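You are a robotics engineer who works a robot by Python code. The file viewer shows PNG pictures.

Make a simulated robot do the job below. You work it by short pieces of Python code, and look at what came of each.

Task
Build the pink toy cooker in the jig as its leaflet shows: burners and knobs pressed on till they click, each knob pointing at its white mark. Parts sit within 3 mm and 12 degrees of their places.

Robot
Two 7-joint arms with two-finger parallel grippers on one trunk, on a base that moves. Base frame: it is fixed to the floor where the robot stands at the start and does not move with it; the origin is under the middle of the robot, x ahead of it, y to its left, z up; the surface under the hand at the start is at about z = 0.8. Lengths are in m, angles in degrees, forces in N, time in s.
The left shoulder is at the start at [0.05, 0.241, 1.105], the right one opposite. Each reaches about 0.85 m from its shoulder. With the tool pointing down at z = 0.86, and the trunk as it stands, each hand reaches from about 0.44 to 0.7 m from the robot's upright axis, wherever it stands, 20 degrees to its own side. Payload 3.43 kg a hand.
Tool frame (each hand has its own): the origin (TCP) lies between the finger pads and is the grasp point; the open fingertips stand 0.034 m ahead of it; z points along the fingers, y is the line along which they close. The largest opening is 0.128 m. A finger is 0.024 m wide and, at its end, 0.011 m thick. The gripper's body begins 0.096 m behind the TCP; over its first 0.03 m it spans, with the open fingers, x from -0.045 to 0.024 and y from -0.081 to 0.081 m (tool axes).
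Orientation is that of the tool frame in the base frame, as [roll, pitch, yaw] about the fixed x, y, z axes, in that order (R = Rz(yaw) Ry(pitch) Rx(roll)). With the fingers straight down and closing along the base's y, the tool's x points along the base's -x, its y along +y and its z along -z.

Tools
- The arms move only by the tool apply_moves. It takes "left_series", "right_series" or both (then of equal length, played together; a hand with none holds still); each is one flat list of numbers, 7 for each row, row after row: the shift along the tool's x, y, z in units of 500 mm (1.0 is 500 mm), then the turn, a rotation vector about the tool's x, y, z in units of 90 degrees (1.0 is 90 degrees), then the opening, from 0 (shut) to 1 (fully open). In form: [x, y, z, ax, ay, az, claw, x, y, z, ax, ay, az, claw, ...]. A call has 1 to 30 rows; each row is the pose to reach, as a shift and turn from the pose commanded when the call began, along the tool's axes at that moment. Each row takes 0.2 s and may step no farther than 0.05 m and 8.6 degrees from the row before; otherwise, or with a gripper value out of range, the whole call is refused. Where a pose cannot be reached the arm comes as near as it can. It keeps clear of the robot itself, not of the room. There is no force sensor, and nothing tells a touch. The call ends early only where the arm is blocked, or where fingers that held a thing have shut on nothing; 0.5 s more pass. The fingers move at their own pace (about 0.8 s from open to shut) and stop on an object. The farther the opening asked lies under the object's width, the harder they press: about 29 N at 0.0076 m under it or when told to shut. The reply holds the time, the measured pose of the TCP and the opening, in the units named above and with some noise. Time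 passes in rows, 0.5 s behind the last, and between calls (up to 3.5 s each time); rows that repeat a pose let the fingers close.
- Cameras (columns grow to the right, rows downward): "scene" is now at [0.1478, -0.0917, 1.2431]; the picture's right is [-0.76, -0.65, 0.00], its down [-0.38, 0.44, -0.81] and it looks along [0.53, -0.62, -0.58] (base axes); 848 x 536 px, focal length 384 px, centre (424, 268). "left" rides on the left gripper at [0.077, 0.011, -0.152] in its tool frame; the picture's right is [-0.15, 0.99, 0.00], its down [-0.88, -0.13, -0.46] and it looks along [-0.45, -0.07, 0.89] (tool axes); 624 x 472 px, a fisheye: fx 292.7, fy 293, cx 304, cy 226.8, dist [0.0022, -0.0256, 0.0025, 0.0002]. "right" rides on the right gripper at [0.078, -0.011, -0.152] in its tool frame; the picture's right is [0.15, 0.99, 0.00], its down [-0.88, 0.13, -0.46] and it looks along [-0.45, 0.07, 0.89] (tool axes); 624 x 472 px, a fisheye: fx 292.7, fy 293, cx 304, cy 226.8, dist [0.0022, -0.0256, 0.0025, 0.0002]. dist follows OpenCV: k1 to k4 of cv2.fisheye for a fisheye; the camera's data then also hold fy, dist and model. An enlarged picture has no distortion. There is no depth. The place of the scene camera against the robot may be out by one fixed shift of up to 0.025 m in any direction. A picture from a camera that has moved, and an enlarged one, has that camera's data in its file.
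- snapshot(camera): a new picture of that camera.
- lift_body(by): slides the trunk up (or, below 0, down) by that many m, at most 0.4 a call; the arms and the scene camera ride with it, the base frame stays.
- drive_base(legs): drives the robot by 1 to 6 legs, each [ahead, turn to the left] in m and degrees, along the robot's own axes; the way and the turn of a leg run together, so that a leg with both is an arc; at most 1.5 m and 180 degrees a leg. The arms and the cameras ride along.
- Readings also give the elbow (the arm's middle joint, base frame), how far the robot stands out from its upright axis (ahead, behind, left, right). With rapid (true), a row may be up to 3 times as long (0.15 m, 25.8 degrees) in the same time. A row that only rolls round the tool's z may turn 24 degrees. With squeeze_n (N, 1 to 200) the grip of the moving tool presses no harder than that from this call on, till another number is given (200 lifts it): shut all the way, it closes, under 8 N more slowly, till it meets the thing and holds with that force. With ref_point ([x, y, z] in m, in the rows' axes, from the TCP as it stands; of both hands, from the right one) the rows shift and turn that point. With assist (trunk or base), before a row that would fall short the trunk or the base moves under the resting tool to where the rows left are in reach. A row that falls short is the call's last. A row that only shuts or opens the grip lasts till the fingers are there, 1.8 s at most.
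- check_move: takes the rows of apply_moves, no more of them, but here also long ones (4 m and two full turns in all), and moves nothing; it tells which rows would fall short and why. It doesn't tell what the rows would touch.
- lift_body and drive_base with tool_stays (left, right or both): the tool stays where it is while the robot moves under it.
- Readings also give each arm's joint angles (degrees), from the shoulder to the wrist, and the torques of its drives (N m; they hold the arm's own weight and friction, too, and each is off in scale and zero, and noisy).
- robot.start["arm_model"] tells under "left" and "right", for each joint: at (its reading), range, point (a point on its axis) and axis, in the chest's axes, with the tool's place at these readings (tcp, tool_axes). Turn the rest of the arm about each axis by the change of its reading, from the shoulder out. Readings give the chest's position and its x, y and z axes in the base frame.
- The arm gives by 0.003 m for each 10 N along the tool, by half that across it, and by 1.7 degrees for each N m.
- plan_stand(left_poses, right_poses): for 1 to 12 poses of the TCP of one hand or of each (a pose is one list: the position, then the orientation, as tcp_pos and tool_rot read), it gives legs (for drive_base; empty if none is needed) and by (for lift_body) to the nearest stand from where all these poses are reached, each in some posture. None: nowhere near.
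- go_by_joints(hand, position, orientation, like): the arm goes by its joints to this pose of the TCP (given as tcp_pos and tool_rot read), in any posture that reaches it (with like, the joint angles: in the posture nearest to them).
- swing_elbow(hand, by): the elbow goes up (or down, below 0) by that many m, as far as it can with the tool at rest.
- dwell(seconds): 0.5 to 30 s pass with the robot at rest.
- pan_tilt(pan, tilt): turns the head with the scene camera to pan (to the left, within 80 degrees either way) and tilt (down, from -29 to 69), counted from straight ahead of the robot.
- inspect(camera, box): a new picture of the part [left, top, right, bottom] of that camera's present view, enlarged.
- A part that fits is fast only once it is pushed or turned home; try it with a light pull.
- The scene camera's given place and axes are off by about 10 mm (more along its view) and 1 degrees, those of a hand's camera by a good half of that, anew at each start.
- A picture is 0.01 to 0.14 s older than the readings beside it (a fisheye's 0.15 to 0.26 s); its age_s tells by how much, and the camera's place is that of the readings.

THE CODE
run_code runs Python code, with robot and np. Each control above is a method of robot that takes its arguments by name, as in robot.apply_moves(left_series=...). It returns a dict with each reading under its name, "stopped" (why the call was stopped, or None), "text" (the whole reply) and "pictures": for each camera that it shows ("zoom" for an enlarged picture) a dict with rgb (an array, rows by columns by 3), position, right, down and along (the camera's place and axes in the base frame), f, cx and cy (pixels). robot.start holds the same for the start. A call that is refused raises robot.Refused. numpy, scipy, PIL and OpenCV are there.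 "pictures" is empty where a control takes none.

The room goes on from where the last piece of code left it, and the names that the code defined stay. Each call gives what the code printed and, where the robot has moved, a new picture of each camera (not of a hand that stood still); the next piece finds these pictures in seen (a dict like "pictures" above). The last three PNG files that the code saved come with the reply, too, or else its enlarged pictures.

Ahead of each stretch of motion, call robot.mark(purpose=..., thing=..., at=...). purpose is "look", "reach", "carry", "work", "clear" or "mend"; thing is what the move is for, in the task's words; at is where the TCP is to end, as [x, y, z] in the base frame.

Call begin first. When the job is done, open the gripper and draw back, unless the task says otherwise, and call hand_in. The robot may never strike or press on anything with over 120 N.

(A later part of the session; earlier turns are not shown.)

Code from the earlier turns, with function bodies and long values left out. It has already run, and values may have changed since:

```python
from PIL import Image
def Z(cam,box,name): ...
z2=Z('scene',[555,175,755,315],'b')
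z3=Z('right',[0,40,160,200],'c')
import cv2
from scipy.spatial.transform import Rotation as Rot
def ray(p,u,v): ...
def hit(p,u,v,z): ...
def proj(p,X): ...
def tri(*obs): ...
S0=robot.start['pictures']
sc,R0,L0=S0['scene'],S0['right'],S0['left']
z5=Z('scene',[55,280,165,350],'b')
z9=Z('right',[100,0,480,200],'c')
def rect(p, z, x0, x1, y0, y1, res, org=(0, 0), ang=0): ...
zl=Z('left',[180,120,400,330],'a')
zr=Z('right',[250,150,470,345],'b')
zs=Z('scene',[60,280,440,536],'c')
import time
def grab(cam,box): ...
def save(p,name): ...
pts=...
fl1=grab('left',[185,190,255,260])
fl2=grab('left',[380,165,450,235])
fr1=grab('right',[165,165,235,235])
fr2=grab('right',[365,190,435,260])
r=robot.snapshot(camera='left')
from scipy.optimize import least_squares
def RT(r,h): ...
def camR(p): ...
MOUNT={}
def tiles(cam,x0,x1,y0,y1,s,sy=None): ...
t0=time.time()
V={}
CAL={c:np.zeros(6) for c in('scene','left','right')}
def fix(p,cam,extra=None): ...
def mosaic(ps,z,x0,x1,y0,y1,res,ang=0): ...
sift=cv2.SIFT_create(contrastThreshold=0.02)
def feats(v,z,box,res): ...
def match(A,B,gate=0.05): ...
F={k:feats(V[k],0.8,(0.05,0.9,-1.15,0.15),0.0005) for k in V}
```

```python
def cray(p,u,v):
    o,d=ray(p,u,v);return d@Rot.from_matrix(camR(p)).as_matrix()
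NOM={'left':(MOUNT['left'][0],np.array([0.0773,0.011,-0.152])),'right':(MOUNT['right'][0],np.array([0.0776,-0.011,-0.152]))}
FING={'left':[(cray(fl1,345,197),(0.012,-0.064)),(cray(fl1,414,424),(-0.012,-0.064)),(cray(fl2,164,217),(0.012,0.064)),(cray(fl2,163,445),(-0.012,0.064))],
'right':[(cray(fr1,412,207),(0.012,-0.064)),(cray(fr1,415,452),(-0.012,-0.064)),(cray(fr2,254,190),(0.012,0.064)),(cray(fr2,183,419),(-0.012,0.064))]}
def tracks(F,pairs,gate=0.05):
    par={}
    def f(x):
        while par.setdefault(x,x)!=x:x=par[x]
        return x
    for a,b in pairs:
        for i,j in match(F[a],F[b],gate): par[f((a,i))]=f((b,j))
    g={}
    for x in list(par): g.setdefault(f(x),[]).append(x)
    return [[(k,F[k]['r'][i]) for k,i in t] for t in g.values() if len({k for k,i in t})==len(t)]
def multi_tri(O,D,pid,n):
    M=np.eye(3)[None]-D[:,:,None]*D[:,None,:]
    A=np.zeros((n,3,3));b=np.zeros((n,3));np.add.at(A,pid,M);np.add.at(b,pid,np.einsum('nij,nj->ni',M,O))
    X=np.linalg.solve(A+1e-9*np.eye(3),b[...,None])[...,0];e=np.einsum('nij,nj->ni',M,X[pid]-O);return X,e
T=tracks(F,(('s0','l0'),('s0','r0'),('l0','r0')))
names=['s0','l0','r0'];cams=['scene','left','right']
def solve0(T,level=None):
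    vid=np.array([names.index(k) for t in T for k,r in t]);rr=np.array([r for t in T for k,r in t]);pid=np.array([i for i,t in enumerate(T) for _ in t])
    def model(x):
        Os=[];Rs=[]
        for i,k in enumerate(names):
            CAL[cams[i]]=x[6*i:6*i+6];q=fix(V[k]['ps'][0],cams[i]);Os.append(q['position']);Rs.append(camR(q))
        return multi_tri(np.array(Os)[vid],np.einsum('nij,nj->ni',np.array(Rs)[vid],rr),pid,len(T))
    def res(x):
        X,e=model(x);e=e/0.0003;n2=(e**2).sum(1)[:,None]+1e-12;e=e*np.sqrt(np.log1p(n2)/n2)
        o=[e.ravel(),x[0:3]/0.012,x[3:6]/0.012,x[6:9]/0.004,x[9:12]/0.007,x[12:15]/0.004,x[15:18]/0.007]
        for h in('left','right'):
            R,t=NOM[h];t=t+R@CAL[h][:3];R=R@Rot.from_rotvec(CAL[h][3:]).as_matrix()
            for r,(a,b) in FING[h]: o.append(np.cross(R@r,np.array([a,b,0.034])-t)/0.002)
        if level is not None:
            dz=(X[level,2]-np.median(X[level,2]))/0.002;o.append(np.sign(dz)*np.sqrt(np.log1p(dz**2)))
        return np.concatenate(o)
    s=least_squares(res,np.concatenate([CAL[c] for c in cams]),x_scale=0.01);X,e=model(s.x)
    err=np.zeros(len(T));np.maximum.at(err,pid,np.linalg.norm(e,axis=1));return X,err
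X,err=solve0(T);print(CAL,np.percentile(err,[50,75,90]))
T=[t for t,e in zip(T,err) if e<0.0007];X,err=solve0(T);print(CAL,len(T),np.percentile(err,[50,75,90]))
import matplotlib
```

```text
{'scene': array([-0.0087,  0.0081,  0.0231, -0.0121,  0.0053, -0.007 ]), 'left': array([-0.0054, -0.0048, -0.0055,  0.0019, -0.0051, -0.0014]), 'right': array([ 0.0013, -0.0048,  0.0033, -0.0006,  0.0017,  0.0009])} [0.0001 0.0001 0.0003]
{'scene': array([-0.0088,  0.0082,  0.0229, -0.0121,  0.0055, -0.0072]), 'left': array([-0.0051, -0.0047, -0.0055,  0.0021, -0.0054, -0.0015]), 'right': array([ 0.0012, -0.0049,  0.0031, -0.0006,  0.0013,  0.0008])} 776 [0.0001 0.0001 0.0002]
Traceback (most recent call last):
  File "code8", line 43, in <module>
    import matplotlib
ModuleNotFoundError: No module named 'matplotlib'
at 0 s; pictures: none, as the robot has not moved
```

```python
s=fix(sc,'scene');uv=proj(s,X);ok=(uv[:,0]>2)&(uv[:,0]<845)&(uv[:,1]>2)&(uv[:,1]<533)
hsv=cv2.cvtColor(sc['rgb'],cv2.COLOR_RGB2HSV);c=hsv[np.clip(uv[:,1].astype(int),0,535),np.clip(uv[:,0].astype(int),0,847)]
lev=np.where(ok&(c[:,0]>17)&(c[:,0]<28)&(c[:,1]>150))[0]
A=np.c_[X[lev,:2],np.ones(len(lev))];co=np.linalg.lstsq(A,X[lev,2],rcond=None)[0];print(len(lev),co,np.percentile(A@co-X[lev,2],[10,50,90]),X[lev].min(0),X[lev].max(0))
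X,err=solve0(T,lev);print(CAL,np.median(X[lev,2]))
ANG=-15.5
def B(P):
    c,s=np.cos(np.radians(ANG)),np.sin(np.radians(ANG));P=np.array(P,float);return np.array([c*P[0]+s*P[1],-s*P[0]+c*P[1],*P[2:]])
def W(P):
    c,s=np.cos(np.radians(ANG)),np.sin(np.radians(ANG));P=np.array(P,float);return np.array([c*P[0]-s*P[1],s*P[0]+c*P[1],*P[2:]])
fs=lambda p:fix(p,'scene');fr=lambda p:fix(p,'right');fl=lambda p:fix(p,'left')
def show(n,*o):
    X,e=tri(*o);print(n,X,'bench',B(X),e);return X
show('leaf corner',(fl(zl),102,522),(fr(zr),101,432),(fs(zs),495,36))
show('knobR',(fs(z2),703,205),(fr(z3),60,329))
show('knob back',(fs(z2),248,68),(fr(z3),173,550))
show('red1',(fs(z2),240,105),(fr(z3),208,545))
show('red2',(fs(z2),332,102),(fr(z3),161,511))
show('pin',(fs(z2),481,165),(fr(z3),178,441))
show('p4',(fs(z2),643,248),(fr(z3),163,360));show('p1',(fs(z2),476,344),(fr(z3),312,428))
show('jig c1',(fs(z2),767,295),(fr(z3),117,295));show('jig c2',(fs(z2),435,507),(fr(z3),398,428))
show('white',(fs(zs),486,70),(fr(zr),139,410),(fl(zl),118,487))
show('purple',(fs(zs),606,50),(fr(zr),65,354))
show('post1',(fs(zs),638,109),(fr(zr),213,273));show('post2',(fs(zs),704,163),(fr(zr),281,193))
show('grate1 spoke',(fs(z2),106,102),(fr(z3),274,592))
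print('ring',[B(hit(fs(z2),300,122,z)) for z in(0.93,0.95,0.97,0.99)],[B(hit(fr(z3),365,505,z)) for z in(0.93,0.95,0.97,0.99)])
for u,v in [(0,232),(180,321),(392,423),(620,538)]: print('edge',B(hit(fr(z9),u,v,0.79)))
for u,v in [(157,3),(135,288),(145,303)]: print('wall',B(hit(fr(z9),u,v,0)))
g=[hit(fs(z5),u,v,0.815) for u,v in[(137,354),(263,168),(578,85),(672,194),(405,375)]];print(g,np.mean(g,0),B(np.mean(g,0)))
```

```text
238 [0.0018 0.0002 0.8101] [-0.0005  0.      0.0004] [ 0.3638 -0.8115  0.8065] [ 0.6991 -0.0161  0.8166]
{'scene': array([-0.0089,  0.008 ,  0.0229, -0.0129,  0.0063, -0.0082]), 'left': array([-0.005 , -0.0045, -0.0055,  0.0036, -0.0058, -0.0016]), 'right': array([ 0.0012, -0.0046,  0.0031,  0.0009,  0.0013,  0.0009])} 0.8107086819670971
leaf corner [ 0.6497 -0.3159  0.8038] bench [ 0.7105 -0.1308  0.8038] [0.0018, 0.0006, 0.002]
knobR [ 0.1265 -1.0636  0.8094] bench [ 0.4061 -0.9911  0.8094] [0.0011, 0.0011]
knob back [ 0.3793 -1.0686  0.8114] bench [ 0.6511 -0.9283  0.8114] [0.0, 0.0]
red1 [ 0.3642 -1.0122  0.811 ] bench [ 0.6214 -0.8781  0.811 ] [0.0004, 0.0004]
red2 [ 0.3229 -1.0574  0.8099] bench [ 0.5937 -0.9327  0.8099] [0.0001, 0.0001]
pin [ 0.2241 -0.9269  0.8558] bench [ 0.4637 -0.8333  0.8558] [0.0002, 0.0002]
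p4 [ 0.1442 -0.9195  0.8418] bench [ 0.3846 -0.8475  0.8418] [0.0, 0.0]
p1 [ 0.1863 -0.7736  0.843 ] bench [ 0.3863 -0.6956  0.843 ] [0.0003, 0.0003]
jig c1 [ 0.0863 -0.9795  0.8092] bench [ 0.3449 -0.9208  0.8092] [0.0004, 0.0004]
jig c2 [ 0.1701 -0.6909  0.8113] bench [ 0.3486 -0.6204  0.8113] [0.001, 0.001]
white [ 0.6099 -0.2863  0.8145] bench [ 0.6643 -0.1128  0.8145] [0.0002, 0.0003, 0.0002]
purple [ 0.558  -0.3565  0.817 ] bench [ 0.6329 -0.1945  0.817 ] [0.0006, 0.0006]
post1 [ 0.4066 -0.2699  0.9238] bench [ 0.4639 -0.1515  0.9238] [0.0006, 0.0006]
post2 [ 0.3365 -0.2495  0.9545] bench [ 0.391  -0.1505  0.9545] [0.0004, 0.0004]
grate1 spoke [ 0.4173 -0.9186  0.8311] bench [ 0.6476 -0.7736  0.8311] [0.001, 0.001]
ring [array([ 0.4711, -0.6465,  0.93  ]), array([ 0.4514, -0.6058,  0.95  ]), array([ 0.4318, -0.5651,  0.97  ]), array([ 0.4122, -0.5243,  0.99  ])] [array([ 0.4218, -0.5683,  0.93  ]), array([ 0.4146, -0.5529,  0.95  ]), array([ 0.4075, -0.5376,  0.97  ]), array([ 0.4003, -0.5222,  0.99  ])]
edge [ 0.322  -0.7736  0.79  ]
edge [ 0.3257 -0.539   0.79  ]
edge [ 0.3274 -0.1819  0.79  ]
edge [0.3393 0.3631 0.79  ]
wall [-0.3104 -1.1025  0.    ]
wall [ 0.3484 -1.1001  0.    ]
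wall [ 0.3798 -1.0623  0.    ]
[array([ 0.8138, -0.0729,  0.815 ]), array([ 0.8585, -0.1051,  0.815 ]), array([ 0.8396, -0.1568,  0.815 ]), array([ 0.787 , -0.1567,  0.815 ]), array([ 0.7691, -0.1043,  0.815 ])] [ 0.8136 -0.1192  0.815 ] [0.8159 0.1026 0.815 ]
at 0 s; pictures: none, as the robot has not moved
```

```python
save(grab('right',[250,0,560,60]),'a');save(grab('left',[100,0,520,60]),'b')
AM=robot.start['arm_model']
def fk(h,q):
    m=AM[h];R=np.eye(3);t=np.zeros(3);pts=[]
    for i in range(7):
        p=np.array(m['point'][i]);a=np.array(m['axis'][i]);a=a/np.linalg.norm(a);pts.append(R@p+t)
        Ri=Rot.from_rotvec(a*np.radians(q[i]-m['at'][i])).as_matrix()
        t=t+R@(p-Ri@p);R=R@Ri
    return R@np.array(m['tool_axes']).T,R@np.array(m['tcp'])+t,np.array(pts)
def Rdown(phi):  # phi: where the hand camera faces, bench degrees
    return Rot.from_euler('xyz',[180,0,180+phi+ANG],degrees=True).as_matrix()
def pose(n,t,z,phi): return list(W([n,t,z]))+list(Rot.from_matrix(Rdown(phi)).as_euler('xyz',degrees=True))
print(robot.plan_stand(left_poses=[pose(0.816,0.103,0.838,20),pose(0.816,0.103,0.95,20)])['text'])
print(robot.plan_stand(left_poses=[pose(0.464,-0.71,0.88,0),pose(0.385,-0.797,0.88,0),pose(0.664,-0.113,0.845,20),pose(0.633,-0.195,0.845,70)],
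 right_poses=[pose(0.406,-0.99,0.845,0),pose(0.651,-0.928,0.845,0),pose(0.385,-0.848,0.88,0),pose(0.464,-0.71,0.88,0)])['text'])
im,_=mosaic([fs(z5)],0.825,0.72,0.88,0.02,0.18,0.0003,ANG)
im2,_=mosaic([fr(p) for p in V['r0']['ps']],0.82,0.56,0.72,-0.25,-0.07,0.0003,ANG)
save(np.hstack([im,im2[:im.shape[0]]]),'c')
```

```text
legs: [[0.0, 45.0], [0.2121, 0.0], [0.0, -135.0]]
by: 0.0
legs: [[0.0, -90.0], [0.6, 0.0], [0.0, 60.0]]
by: 0.1
at 0 s; pictures: scene, a.png, b.png, c.png
```

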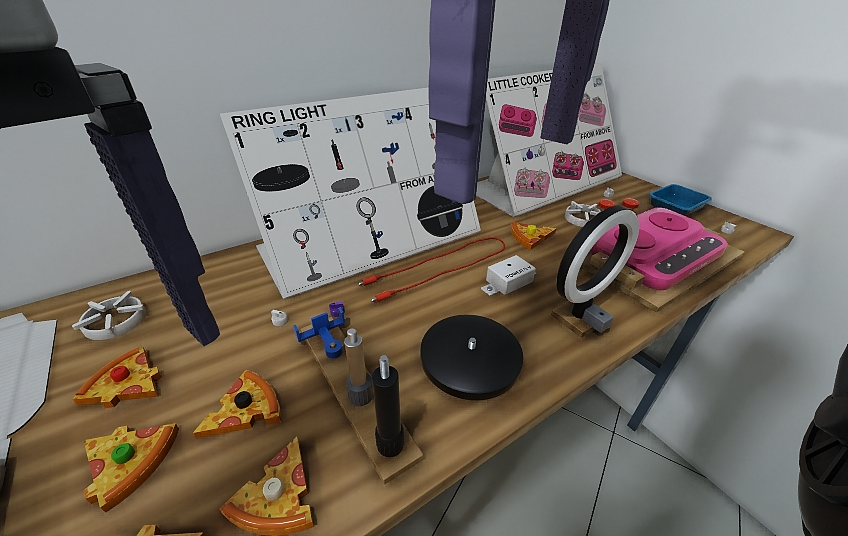

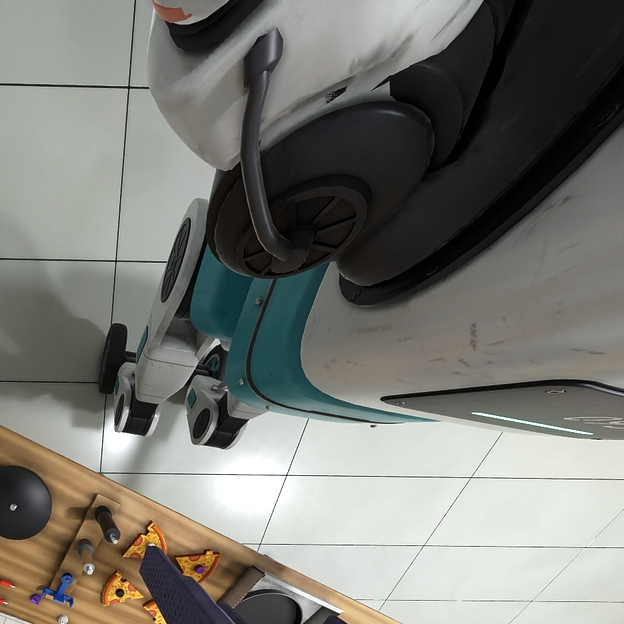

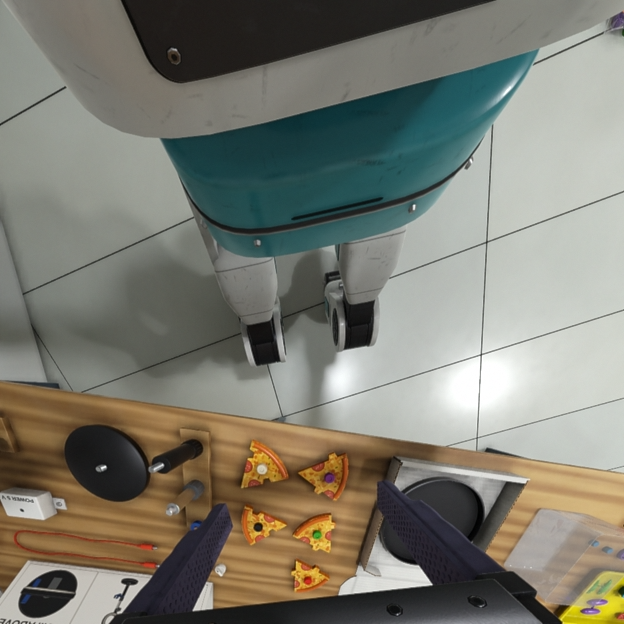

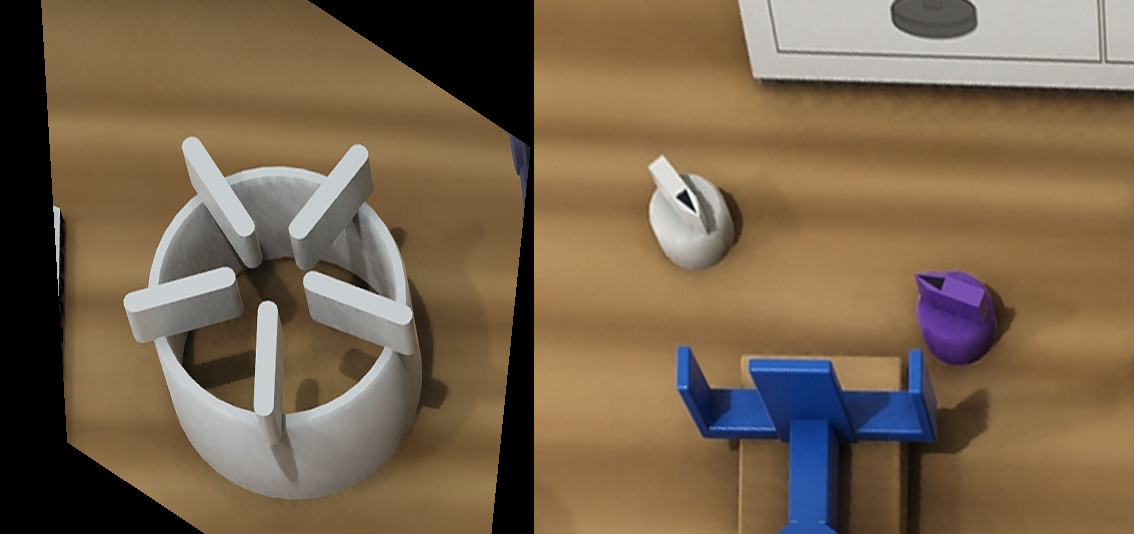

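```python
def Rz(a): return Rot.from_euler('z',a,degrees=True).as_matrix()
def ik_all(h,stand,cz,P,phi,sws=range(-180,180,15),R=None):
    # stand (n,t,heading) in bench frame; swivel 0 = elbow down, + = outward
    Rc=Rz(stand[2]);c=np.array([stand[0],stand[1],cz])
    Rt=Rc.T@Rz(-ANG)@(Rdown(phi) if R is None else R);pt=Rc.T@(np.array(P)-c)
    m=AM[h];pp=np.array(m['point']);S=pp[1];l1=np.linalg.norm(pp[3]-S);l2=np.linalg.norm(pp[5]-pp[3])
    Wr=pt-0.236*Rt[:,2];d=np.linalg.norm(Wr-S);u=(Wr-S)/d
    if d>l1+l2: return []
    a=(l1*l1-l2*l2+d*d)/(2*d);r=np.sqrt(l1*l1-a*a);dn=np.array([0,0,-1.])+u*u[2];dn/=np.linalg.norm(dn);ou=np.cross(u,dn)*(1 if h=='left' else -1)
    lo,hi=np.array(m['range']).T;out=[]
    for sw in sws:
        E=S+a*u+r*(np.cos(np.radians(sw))*dn+np.sin(np.radians(sw))*ou)
        def f(q):
            R_,t_,p_=fk(h,q);return np.r_[t_-pt,0.2*Rot.from_matrix(R_@Rt.T).as_rotvec(),0.3*(p_[3]-E)]
        for q0 in (m['at'],np.r_[50,30,0,m['at'][3:6],-m['at'][6]]):
            s=least_squares(f,q0,bounds=(lo,hi),max_nfev=40)
            if np.abs(s.fun[:6]).max()<0.001: out.append((sw,s.x.round(0),(Rc@fk(h,s.x)[2][3]+c).round(3)));break
    return out
st=(0.07,-0.53,-5)
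for cz in(1.104,1.2):
  for h,nm,P,phi in[('right','knobR',(0.406,-0.99,0.845),0),('right','pin4',(0.385,-0.848,0.88),0),('right','kb',(0.651,-0.928,0.845),0),('right','burnL',(0.464,-0.71,0.89),0),('left','burnL',(0.464,-0.71,0.89),0),('left','pin3',(0.385,-0.797,0.88),0)]:
    o=ik_all(h,st,cz,P,phi,range(-30,181,30));print(cz,h,nm)
    for a in o:print('   ',*a)
im,_=mosaic([fr(p) for p in V['r0']['ps']]+[fr(grab('right',[5,130,65,190]))],0.825,0.55,0.72,-0.97,-0.72,0.0003,ANG);save(im,'a')
im,_=mosaic([fs(grab('scene',[680,200,780,260]))],0.82,0.34,0.5,-1.1,-0.9,0.0003,ANG);save(im,'b')
im,_=mosaic([fs(grab('scene',[555,175,655,235]))],0.825,0.55,0.72,-0.97,-0.72,0.0003,ANG);save(im,'c')
```

```text
1.104 right knobR
    60 [  16.   63.   -2.  112.   70. -113.   17.] [ 0.133 -1.054  0.972]
    90 [-66.  96.  60. 112.  90. -83.  22.] [ 0.12  -1.084  1.115]
    120 [-25. 114.   5. 112. 104. -63.  20.] [ 0.145 -1.062  1.212]
    150 [-27. 138. -11. 112. 130. -41.   5.] [ 0.2   -0.993  1.3  ]
1.104 right pin4
    90 [ 94.  72. -91. 130.  92. -91.  52.] [ 0.185 -1.073  1.11 ]
    120 [-33. 124.  26. 130. 105. -64.  48.] [ 0.189 -1.037  1.244]
    150 [-24. 147.   6. 130. 124. -41.  35.] [ 0.207 -0.952  1.335]
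1.104 right kb
    -30 [  67.   -2.   32.   48.  -32. -109.  -28.] [ 0.391 -0.801  1.001]
    0 [  64.    9.    5.   48.    0. -112.  -16.] [ 0.376 -0.852  0.987]
    30 [  66.   21.  -24.   48.   32. -109.   -3.] [ 0.362 -0.903  1.001]
    60 [  74.   30.  -55.   48.   61. -100.    6.] [ 0.353 -0.94   1.039]
    90 [ 87.  34. -90.  48.  89. -88.   9.] [ 0.352 -0.955  1.092]
    120 [ 101.   31. -124.   48.  117.  -76.    6.] [ 0.358 -0.941  1.145]
    150 [ 108.   24. -147.   48.  138.  -69.    1.] [ 0.366 -0.916  1.174]
1.104 right burnL
    60 [  65.   33.  -56.  113.   77. -115.   66.] [ 0.333 -0.951  1.002]
    90 [ 93.  40. -89. 113.  93. -92.  68.] [ 0.332 -0.98   1.115]
    120 [-58. 147.  56. 113. 110. -67.  63.] [ 0.319 -0.949  1.236]
1.104 left burnL
    60 [  75.  -17.  -67.   68. -114.  109.  -96.] [ 0.414 -0.427  1.038]
    90 [ 92. -14. -88.  68. -89.  92. -93.] [ 0.428 -0.412  1.115]
    120 [ 109.  -16. -109.   68.  -63.   75.  -97.] [ 0.41  -0.422  1.193]
    150 [ 123.  -23. -127.   69.  -37.   63. -108.] [ 0.368 -0.45   1.247]
1.104 left pin3
1.2 right knobR
    60 [   6.   56.   -3.  107.   58. -102.   11.] [ 0.113 -1.032  1.027]
    90 [ 30.  78. -44. 107.  75. -80.  21.] [ 0.124 -1.078  1.138]
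    120 [-53. 109.  22. 107.  92. -56.  24.] [ 0.171 -1.073  1.25 ]
    150 [-46. 132.  -3. 107. 116. -32.  16.] [ 0.241 -1.017  1.331]
    180 [-49. 147. -12. 107. 147. -21.  -7.] [ 0.289 -0.964  1.355]
1.2 right pin4
    60 [  20.   54.  -25.  127.   62. -109.   42.] [ 0.159 -1.026  1.028]
    90 [ 67.  71. -82. 127.  76. -83.  52.] [ 0.186 -1.069  1.155]
    120 [-56. 122.  31. 127.  87. -57.  56.] [ 0.229 -1.044  1.282]
    150 [-44. 147.   8. 127. 102. -30.  53.] [ 0.279 -0.958  1.375]
    180 [-44. 147.   8. 127. 102. -30.  54.] [ 0.279 -0.957  1.375]
1.2 right kb
    -30 [ 61.  -1.  34.  41. -29. -96. -26.] [ 0.377 -0.806  1.065]
    0 [ 58.   9.   6.  41.   0. -99. -16.] [ 0.363 -0.848  1.053]
    30 [ 59.  19. -23.  41.  30. -96.  -5.] [ 0.353 -0.891  1.065]
    60 [ 66.  27. -54.  41.  58. -89.   2.] [ 0.351 -0.924  1.096]
    90 [ 77.  30. -88.  41.  86. -79.   6.] [ 0.356 -0.938  1.139]
    120 [  89.   28. -121.   41.  114.  -69.    4.] [ 0.368 -0.929  1.183]
    150 [  95.   22. -147.   41.  140.  -62.   -2.] [ 0.38  -0.905  1.209]
1.2 right burnL
    60 [  52.   33.  -58.  111.   63. -108.   60.] [ 0.302 -0.95   1.044]
    90 [ 82.  39. -94. 111.  81. -84.  67.] [ 0.331 -0.977  1.161]
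    120 [ 109.   31. -128.  111.   97.  -59.   68.] [ 0.348 -0.942  1.279]
1.2 left burnL
    30 [  51.  -22.  -54.   67. -148.  111. -110.] [ 0.354 -0.446  1.033]
    60 [  67.  -15.  -75.   67. -120.   99.  -99.] [ 0.403 -0.418  1.088]
    90 [ 83. -14. -96.  67. -94.  83. -94.] [ 0.425 -0.414  1.162]
    120 [  99.  -19. -117.   67.  -69.   67.  -96.] [ 0.415 -0.435  1.237]
1.2 left pin3
at 0 s; pictures: a.png, b.png, c.png
```

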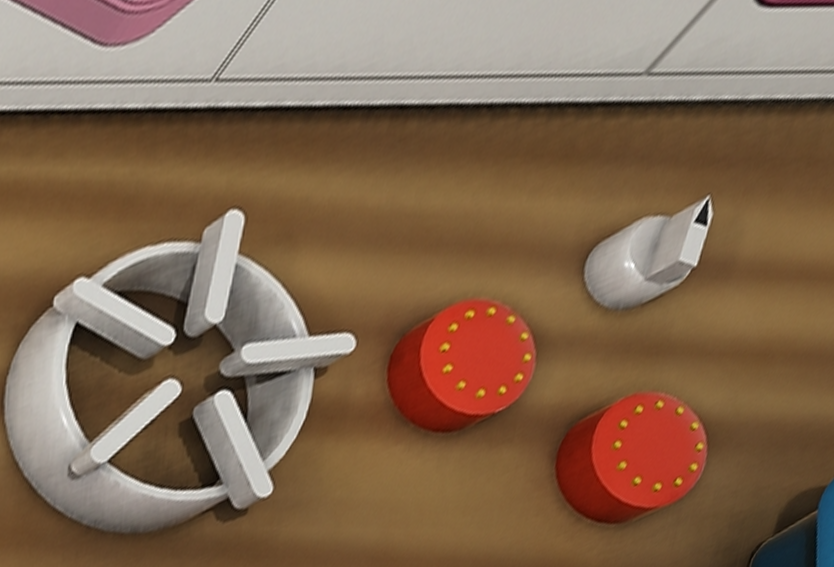

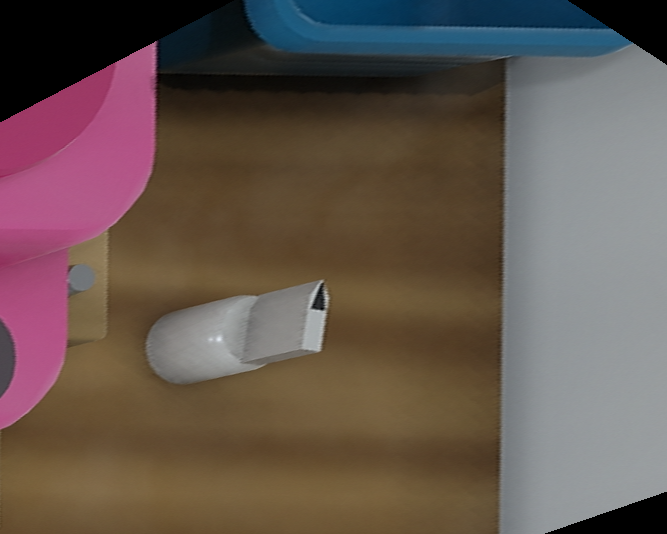

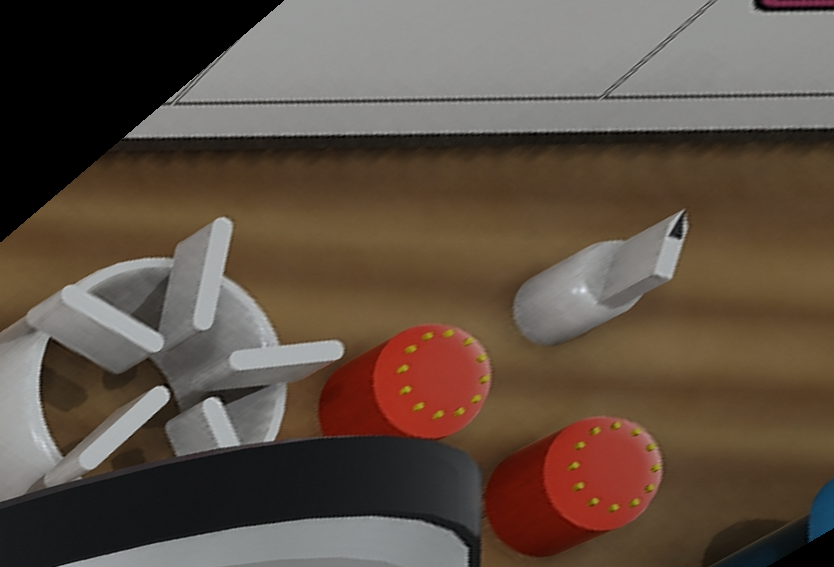

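```python
LOG=[]
def rep(r,hs=('left','right')):
    global last
    last=r;LOG.append({k:v for k,v in r.items() if k!='pictures'})
    print('t',r['time'],'stopped',r['stopped'],'base',B(r['robot x, y, heading'][:2]),round(r['robot x, y, heading'][2]-ANG,1),'chest z',r['chest position'][2],'out',r['stands out'])
    for h in hs:
        print(' ',h,B(r[h+'_tcp_pos']),r[h+'_tool_rot'][:2],'phi',round((r[h+'_tool_rot'][2]-ANG)%360-180,1),'w',r[h+'_gripper_width'],'elbow',B(r[h+'_elbow']),'q',r[h+'_joint angles'],'tq',r[h+'_joint torques'])
robot.mark(purpose='reach',thing='burner grate',at=list(W([0.80,0.099,0.84])))
rep(robot.lift_body(by=0.06))
rep(robot.drive_base(legs=[[0.07,-62]]));print(last['text'])
```

```text
t 1.3 stopped None base [ 0.0018 -0.0002] 15.6 chest z 1.164 out [0.412, 0.28, 0.294, 0.554]
  left [0.3712 0.0337 1.1517] [-179.9, -0.1] phi 15.5 w 0.1279 elbow [0.2608 0.2971 1.2919] q [113.4, -1.0, -75.4, 79.5, -68.5, 107.1, -93.2] tq [13.01, 3.96, 6.13, -0.39, 0.1, 0.22, -0.13]
  right [ 0.364  -0.2496  1.2192] [-180.0, 0.0] phi 15.5 w 0.1279 elbow [ 0.1594 -0.4525  1.3619] q [9.7, 128.2, 25.6, 109.6, 139.8, -104.8, 32.2] tq [4.75, 7.24, 3.73, -4.42, 0.11, -0.1, 0.02]
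t 4.5 stopped None base [ 0.0655 -0.0191] -48.0 chest z 1.164 out [0.412, 0.28, 0.294, 0.553]
  left [ 0.2625 -0.3356  1.1512] [180.0, -0.1] phi -47.7 w 0.1279 elbow [ 0.4476 -0.1169  1.2911] q [113.5, -1.1, -75.4, 79.3, -68.5, 107.2, -93.2] tq [11.82, 5.03, 5.74, -0.2, -0.03, 0.01, -0.12]
  right [ 0.0064 -0.4552  1.2191] [-180.0, -0.1] phi -47.7 w 0.1279 elbow [-0.2662 -0.3671  1.3683] q [9.7, 128.3, 25.7, 109.5, 139.8, -104.7, 32.3] tq [3.25, 7.56, 3.66, -4.62, 0.02, -0.03, -0.01]
time: 4.5
left_tcp_pos: [0.1633, -0.3936, 1.1512]
left_tool_rot: [180.0, -0.1, 116.8]
left_gripper_width: 0.1279
left_joint angles: [113.5, -1.1, -75.4, 79.3, -68.5, 107.2, -93.2]
left_joint torques: [11.82, 5.03, 5.74, -0.2, -0.03, 0.01, -0.12]
left_elbow: [0.4001, -0.2323, 1.2911]
right_tcp_pos: [-0.1155, -0.4403, 1.2191]
right_tool_rot: [-180.0, -0.1, 116.8]
right_gripper_width: 0.1279
right_joint angles: [9.7, 128.3, 25.7, 109.5, 139.8, -104.7, 32.3]
right_joint torques: [3.25, 7.56, 3.66, -4.62, 0.02, -0.03, -0.01]
right_elbow: [-0.3546, -0.2826, 1.3683]
trunk travel left (down, up): [-0.336, 0.065]
robot x, y, heading: [0.058, -0.0359, -63.5]
stands out: [0.412, 0.28, 0.294, 0.553]
chest position: [0.0582, -0.0353, 1.164]
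chest axes: [[0.4508, -0.8926, -0.0001], [0.8926, 0.4508, -0.0002], [0.0002, 0.0, 1.0]]
head pan, tilt: [-49.7, 35.7]
at 5 s; pictures: scene, right, left
```

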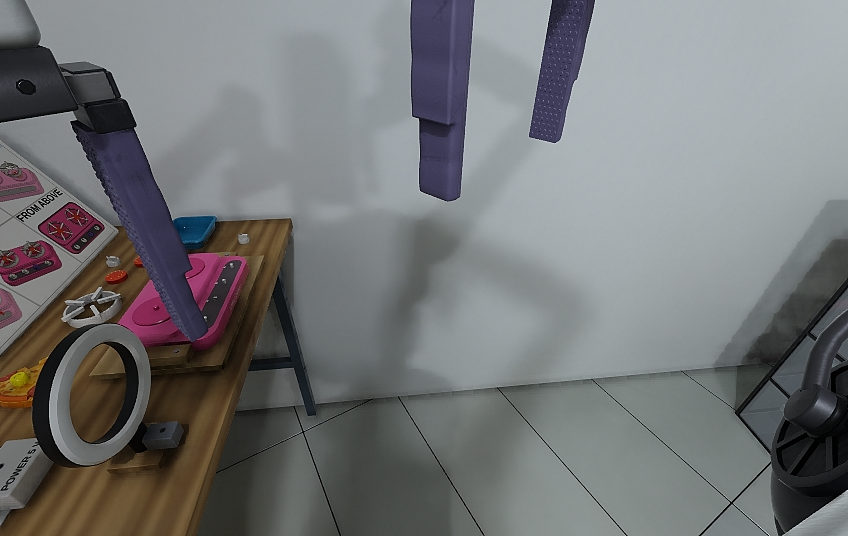

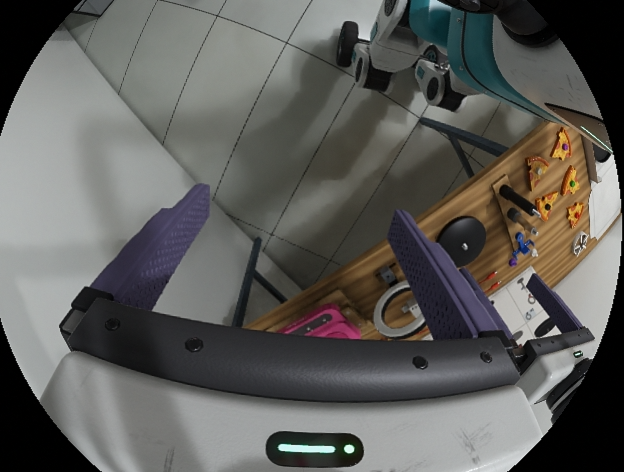

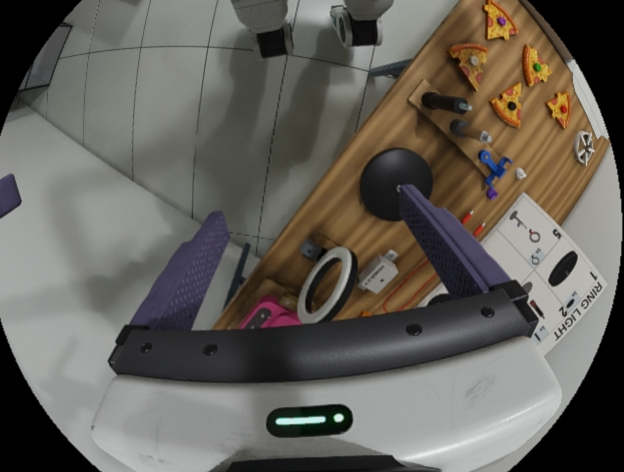

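```python
for h in('left','right'):
    R,t=RT(last,h);p=seen[h];print(h,Rot.from_matrix(R.T@camR(p)@MOUNT[h][0].T).as_rotvec(degrees=True),R.T@(p['position']-t))
    for r in LOG+[robot.start]:
        Rc=np.array(r['chest axes']).T;R_,t_,_=fk(h,r[h+'_joint angles']);print('  fk-read',Rc@t_+r['chest position']-r[h+'_tcp_pos'])
print([robot.snapshot(camera='left')['pictures']['left']['position'] for _ in range(2)],seen['left']['position'])
S1=dict(seen)
for k in V: V[k]['r']=robot.start
V['s1']=dict(cam='scene',ps=tiles('scene',0,283,150,536,283,179),r=last)
V['l1']=dict(cam='left',ps=tiles('left',330,610,0,330,140),r=last)
V['r1']=dict(cam='right',ps=tiles('right',330,610,110,350,140),r=last)
for k in('s1','l1','r1'): F[k]=feats(V[k],0.81,(0.05,0.9,-1.15,0.15),0.0005)
import itertools
for a,b in itertools.combinations(F,2): print(a,b,len(match(F[a],F[b],0.15)),end='; ')
save(np.vstack([cv2.resize(F[k]['im'],None,fx=.3,fy=.3,interpolation=cv2.INTER_AREA) for k in('s1','l1','r1')]),'a')
```

```text
left [ 0.0475 -0.0217  0.0878] [ 0.0795  0.0095 -0.1533]
  fk-read [-0.0002  0.0003 -0.0013]
  fk-read [ 0.0006  0.0009 -0.    ]
  fk-read [ 0.0003 -0.0006 -0.    ]
right [ 0.0385 -0.1432  0.0005] [ 0.0773 -0.0116 -0.1513]
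  fk-read [-0.001   0.0003 -0.0016]
  fk-read [ 0.0005 -0.0002 -0.0005]
  fk-read [ 0.0003 -0.0002 -0.0005]
[array([ 0.1361, -0.3186,  1.3046]), array([ 0.1361, -0.3186,  1.3046])] [ 0.1361 -0.3186  1.3046]
s0 l0 494; s0 r0 383; s0 s1 113; s0 l1 222; s0 r1 84; l0 r0 442; l0 s1 41; l0 l1 325; l0 r1 82; r0 s1 175; r0 l1 346; r0 r1 81; s1 l1 42; s1 r1 11; l1 r1 298;
at 5 s; pictures: a.png
```

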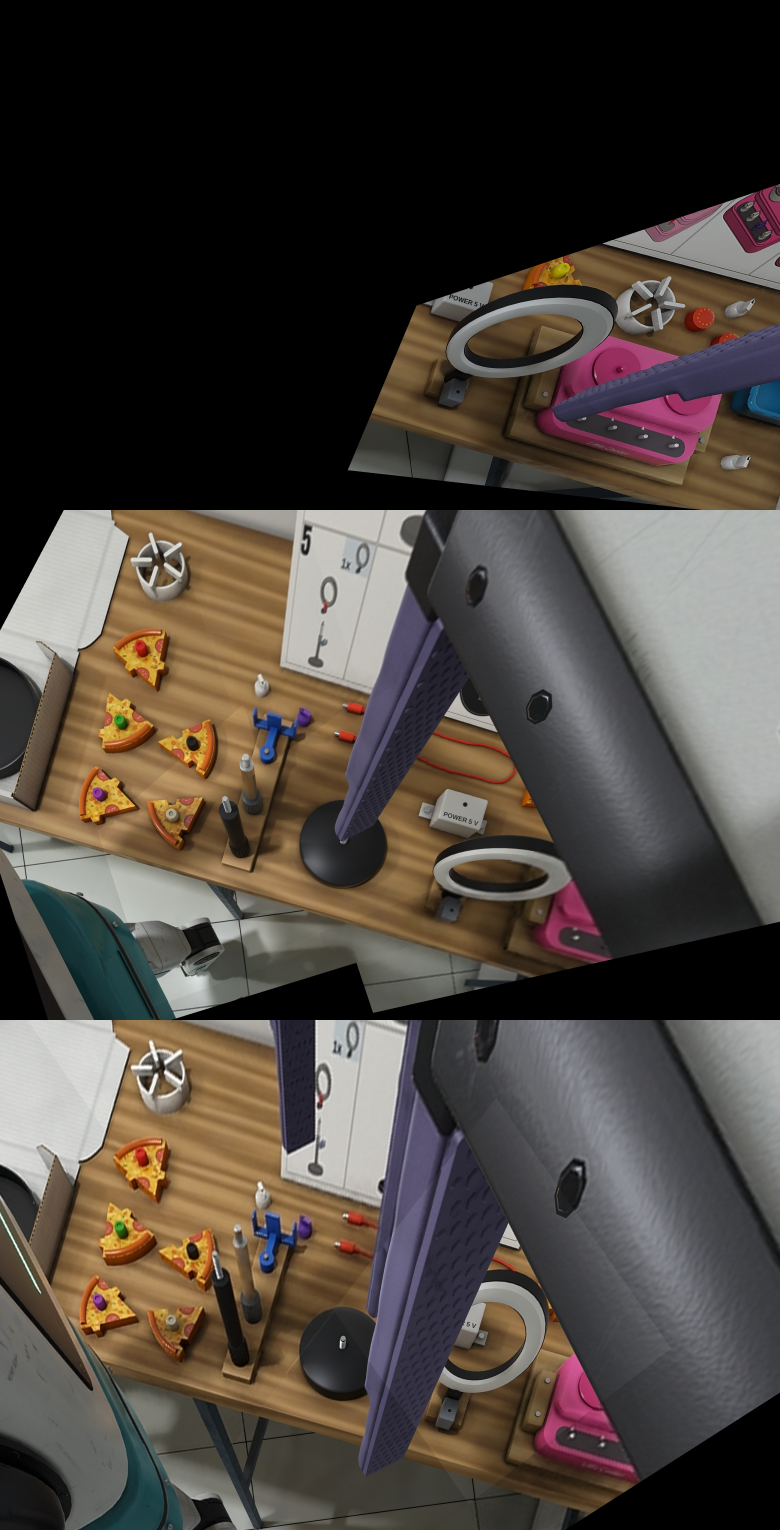

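```python
EX={}
def vp(k,p=None): return fix(V[k]['ps'][0] if p is None else p,V[k]['cam'],EX.get(k))
def mount(h):
    R,t=NOM[h];return R@Rot.from_rotvec(CAL[h][3:]).as_matrix(),t+R@CAL[h][:3]
def BA(names,T,free=None,cal=True,sig=0.0002):
    free=names if free is None else free
    vid=np.array([names.index(k) for t in T for k,r in t]);rr=np.array([r for t in T for k,r in t]);pid=np.array([i for i,t in enumerate(T) for _ in t])
    n0=18 if cal else 0
    def model(x):
        if cal:
            for i,c in enumerate(cams): CAL[c]=x[6*i:6*i+6].copy()
        for i,k in enumerate(free): EX[k]=x[n0+6*i:n0+6*i+6].copy()
        qs=[vp(k) for k in names]
        return multi_tri(np.array([q['position'] for q in qs])[vid],np.einsum('nij,nj->ni',np.array([camR(q) for q in qs])[vid],rr),pid,len(T))
    def res(x):
        X,e=model(x);e=e/sig;n2=(e**2).sum(1)[:,None]+1e-12;e=e*np.sqrt(np.log1p(n2)/n2)
        o=[e.ravel()*0.6,(x[n0:].reshape(-1,6)/[.0006,.0006,.0006,.002,.002,.002]).ravel()]
        if cal:
            o+=[x[0:3]/0.012,x[3:6]/0.012,x[6:9]/0.005,x[9:12]/0.007,x[12:15]/0.005,x[15:18]/0.007]
            for h in('left','right'):
                R,t=mount(h)
                for r,(a,b) in FING[h]: o.append(np.cross(R@r,np.array([a,b,0.034])-t)/0.002)
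        return np.concatenate(o)
    x0=np.concatenate(([CAL[c] for c in cams] if cal else [])+[EX.get(k,np.zeros(6)) for k in free])
    s=least_squares(res,x0,x_scale=0.01,max_nfev=40);X,e=model(s.x)
    err=np.zeros(len(T));np.maximum.at(err,pid,np.linalg.norm(e,axis=1));return X,err
names=list(V)
T=tracks(F,list(itertools.combinations(names,2)),0.15)
X,err=BA(names,T,sig=0.001);T=[t for t,e in zip(T,err) if e<0.001]
X,err=BA(names,T);print(len(T),np.percentile(err,[50,90]),CAL,EX,sep='\n')
a=grab('left',[555,120,615,180]);b=grab('left',[470,130,624,370]);c=grab('scene',[0,200,330,480])
save(a,'a');save(b,'b');save(c,'c')
for u,v in[(300,405),(500,387),(735,366)]:print('wall',B(hit(vp('s1',S1['scene']),u,v,0)))
for u,v in[(292,219),(215,221),(195,535)]:print('edge',B(hit(vp('s1',S1['scene']),u,v,0.8)))
```

```text
1335
[0.0001 0.0004]
{'scene': array([-0.0047,  0.0081,  0.0212, -0.0106,  0.005 , -0.0117]), 'left': array([-0.005 , -0.0053, -0.007 ,  0.003 , -0.0052, -0.0043]), 'right': array([ 0.0002, -0.0046,  0.0013,  0.0018,  0.0022, -0.0019])}
{'s0': array([-0.0015, -0.0009,  0.0002, -0.0019, -0.0012, -0.0004]), 'l0': array([-0.001 , -0.0007, -0.0007,  0.0015, -0.0002, -0.0018]), 'r0': array([ 0.0001, -0.0003, -0.0006,  0.0008, -0.0001, -0.0015]), 's1': array([ 0.0015,  0.0009, -0.0002,  0.0016,  0.0013,  0.    ]), 'l1': array([ 0.0009,  0.0005,  0.0005, -0.0009, -0.0003,  0.0013]), 'r1': array([-0.0002,  0.0002,  0.0005, -0.0006,  0.0001,  0.0012])}
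wall [ 0.4368 -1.1202  0.    ]
wall [-0.3406 -1.1105  0.    ]
wall [-1.3666 -1.0969  0.    ]
edge [ 0.3166 -1.1038  0.8   ]
edge [ 0.5065 -1.113   0.8   ]
edge [ 0.3171 -0.3969  0.8   ]
at 5 s; pictures: a.png, b.png, c.png
```

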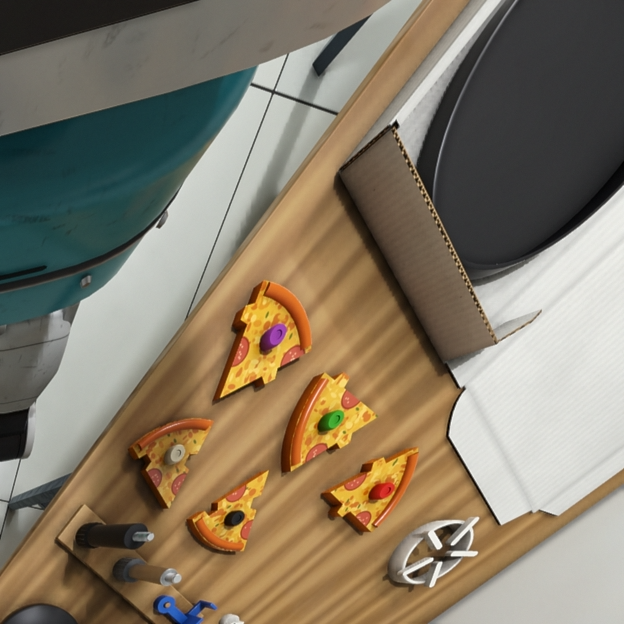

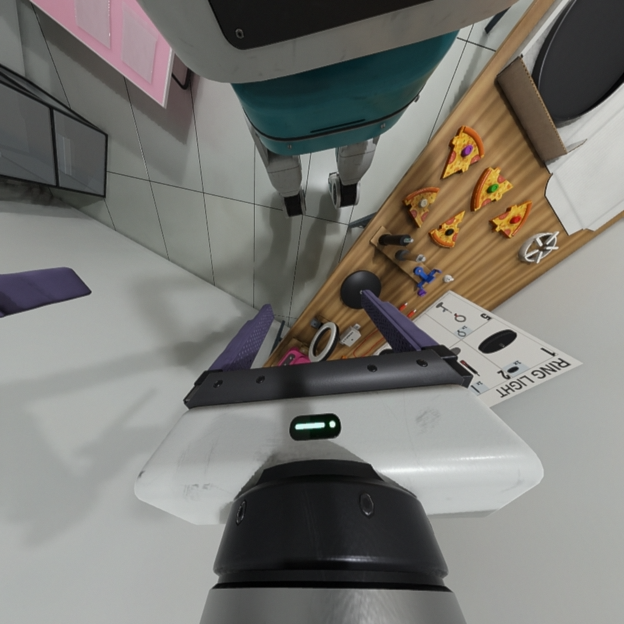

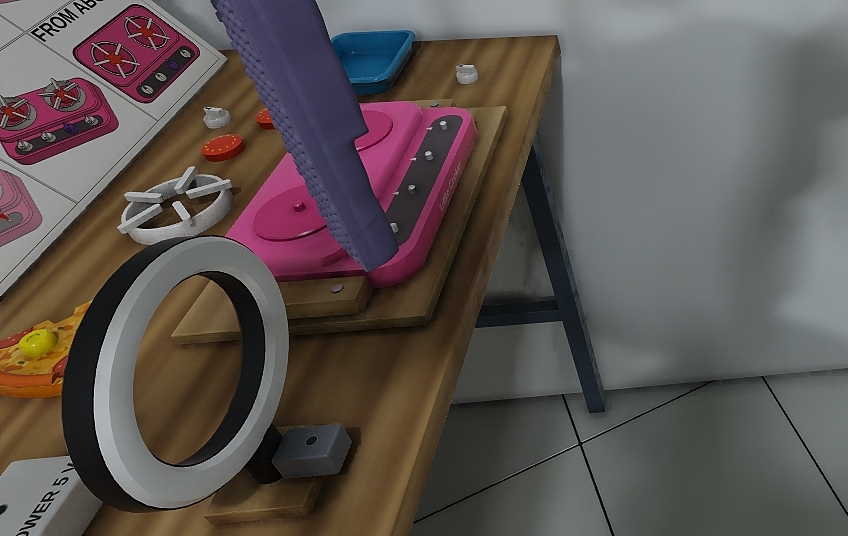

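```python
A=vp('l1',a);Bb=vp('l1',b);Z5=vp('s0',z5)
for u,v in[(432,621),(620,471)]:print('back edge',B(hit(A,u,v,0.8)))
for u,v in[(500,524),(448,435)]:print('lid',B(hit(A,u,v,0.803)))
show('leaflet top',(Bb,583,364),(vp('s0',sc),221,113))
g=[show('spoke',(A,*p),(Z5,*q)) for p,q in[((478,519),(137,354)),((477,553),(259,171)),((433,585),(578,85)),((408,572),(672,194)),((432,532),(405,375))]];print(B(np.mean(g,0)))
Rl,tl=RT(last,'left')
for u,v in[(135,490),(545,472),(187,405),(472,385),(205,600),(466,600)]:
    o,d=ray(Bb,u,v);o=Rl.T@(o-tl);d=Rl.T@d;print('body',o+d*(0.024-o[0])/d[0])
from scipy.interpolate import PchipInterpolator
CMD={}
def sync(r=None,hs=('left','right')):
    r=r or last
    for h in hs:
        R,t=RT(r,h);CMD[h]=[R,t,CMD[h][2] if h in CMD else 1.0]
sync()
WMAX=0.128
def phi_of(R): return (Rot.from_matrix(R).as_euler('xyz',degrees=True)[2]-ANG)%360-180
def path(h,wps,v=0.04,w=7.5,n=None):
    # wps: (n,t,z,phi[,width]) in bench frame, phi unwrapped from the present one
    R0,t0,g0=CMD[h];p0=phi_of(R0)
    p0+=360*round((wps[0][3]-p0)/360)
    K=[np.r_[B(t0),p0,g0]]
    for q in wps:K.append(np.r_[q[:4],q[4]/WMAX if len(q)>4 else K[-1][4]])
    K=np.array(K);c=lambda D:np.maximum(np.maximum(np.linalg.norm(D[:,:3],axis=1)/v,np.abs(D[:,3])/w),1e-6)
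    s=np.r_[0,np.cumsum(c(np.diff(K,axis=0)))];Q=PchipInterpolator(s,K)(np.linspace(0,s[-1],600))
    s=np.r_[0,np.cumsum(c(np.diff(Q,axis=0)))];L=s[-1]
    n=n or int(np.ceil(L))+(2 if L>1 else 1)
    wt=np.minimum(1,np.minimum(np.arange(1,n+1),np.arange(n,0,-1))/3.);u=np.cumsum(wt)/wt.sum()*L
    P=np.stack([np.interp(u,s,Q[:,i]) for i in range(5)],1)
    return [(Rdown(p[3]),W(p[:3]),float(np.clip(p[4],0,1))) for p in P]
def rows(h,ps):
    R0,t0,_=CMD[h];o=[]
    for R,t,g in ps:o+=list(R0.T@(t-t0)/0.5)+list(Rot.from_matrix(R0.T@R).as_rotvec(degrees=True)/90)+[g]
    return [float(x) for x in o]
def chk(**k): print(robot.check_move(**{h+'_series':rows(h,ps) for h,ps in k.items()})['text'])
def go(left=None,right=None,**kw):
    k={h:ps for h,ps in(('left',left),('right',right)) if ps}
    r=robot.apply_moves(**{h+'_series':rows(h,ps) for h,ps in k.items()},**kw);rep(r,list(k))
    for h,ps in k.items():
        CMD[h]=list(ps[-1]);R,t=RT(r,h);print('  meas-cmd mm',(B(t-CMD[h][1])*1000).round(1),'deg',Rot.from_matrix(CMD[h][0].T@R).as_rotvec(degrees=True).round(2))
    LOG[-1]['cmd']={h:list(CMD[h]) for h in CMD}
    if r['stopped']:print(r['text'])
    return r
P1=path('left',[(0.55,-0.10,1.10,-5,0.115),(0.80,0.099,0.97,34,0.105)]);print(len(P1));chk(left=P1)
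```

```text
back edge [0.9282 0.0662 0.8   ]
back edge [0.9068 0.285  0.8   ]
lid [0.8492 0.1738 0.803 ]
lid [0.6791 0.1759 0.803 ]
leaflet top [ 0.7901 -0.3613  1.0649] bench [ 0.8579 -0.137   1.0649] [0.0005, 0.0005]
spoke [ 0.8102 -0.0718  0.8168] bench [0.7999 0.1473 0.8168] [0.0007, 0.0007]
spoke [ 0.8456 -0.103   0.8214] bench [0.8423 0.1267 0.8214] [0.0001, 0.0001]
spoke [ 0.8214 -0.1541  0.8263] bench [0.8327 0.071  0.8263] [0.001, 0.001]
spoke [ 0.7672 -0.1538  0.8291] bench [0.7804 0.0569 0.8291] [0.0018, 0.0018]
spoke [ 0.7644 -0.1031  0.8187] bench [0.7642 0.1049 0.8187] [0.0014, 0.0014]
[0.8039 0.1014 0.8225]
body [ 0.024  -0.0604 -0.1415]
body [ 0.024   0.0591 -0.1416]
body [ 0.024  -0.0647 -0.1145]
body [ 0.024   0.0638 -0.1167]
body [ 0.024  -0.0253 -0.1572]
body [ 0.024   0.026  -0.1569]
21
every row is in reach
at 5 s; pictures: scene
```

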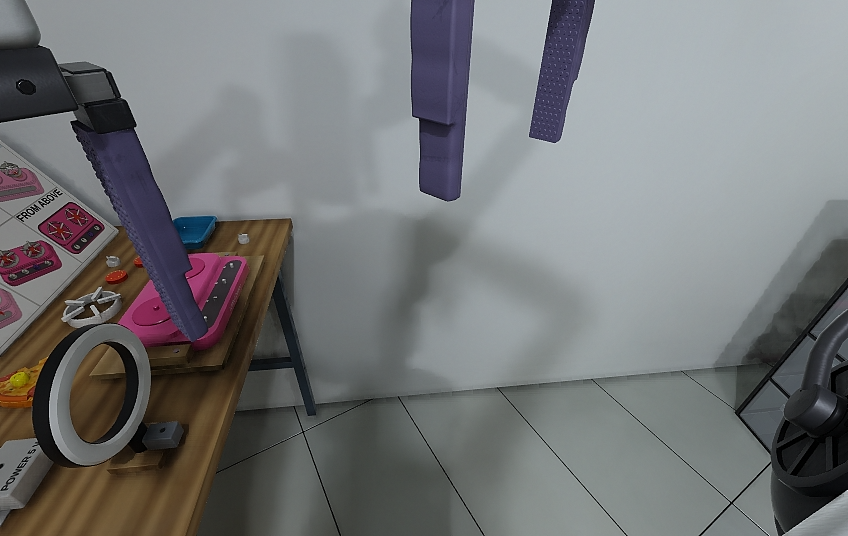

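```python
P1=path('left',[(0.55,-0.09,1.10,-5,0.115),(0.785,0.092,0.95,34,0.105)]);chk(left=P1)
robot.mark(purpose='reach',thing='burner grate',at=list(W([0.803,0.10,0.84])))
r=go(left=P1)
def look(h,P,half=45,p=None):
    p=p or robot.snapshot(camera=h)['pictures'][h]
    u,v=proj(fix(p,h),W(P));H,Wd=p['rgb'].shape[:2];hy=half if h!='scene' else half*536/848
    return grab(h,[max(0,u-half),max(0,v-hy),min(Wd,u+half),min(H,v+hy)])
g1=look('left',(0.803,0.10,0.82),65);save(g1,'a')
```

```text
every row is in reach
t 9.0 stopped None base [ 0.0655 -0.0191] -48.0 chest z 1.1635 out [0.474, 0.28, 0.653, 0.553]
  left [0.7845 0.0911 0.9495] [-179.8, 0.0] phi 34.1 w 0.1054 elbow [0.537  0.2678 1.1705] q [97.0, 82.9, -94.0, 75.2, -89.9, 92.8, -106.1] tq [8.41, 1.25, 7.02, 1.54, -0.1, 0.07, 0.0]
  meas-cmd mm [-0.5 -0.9 -0.5] deg [ 0.2 -0.  -0.1]
at 9 s; pictures: scene, left, a.png
```

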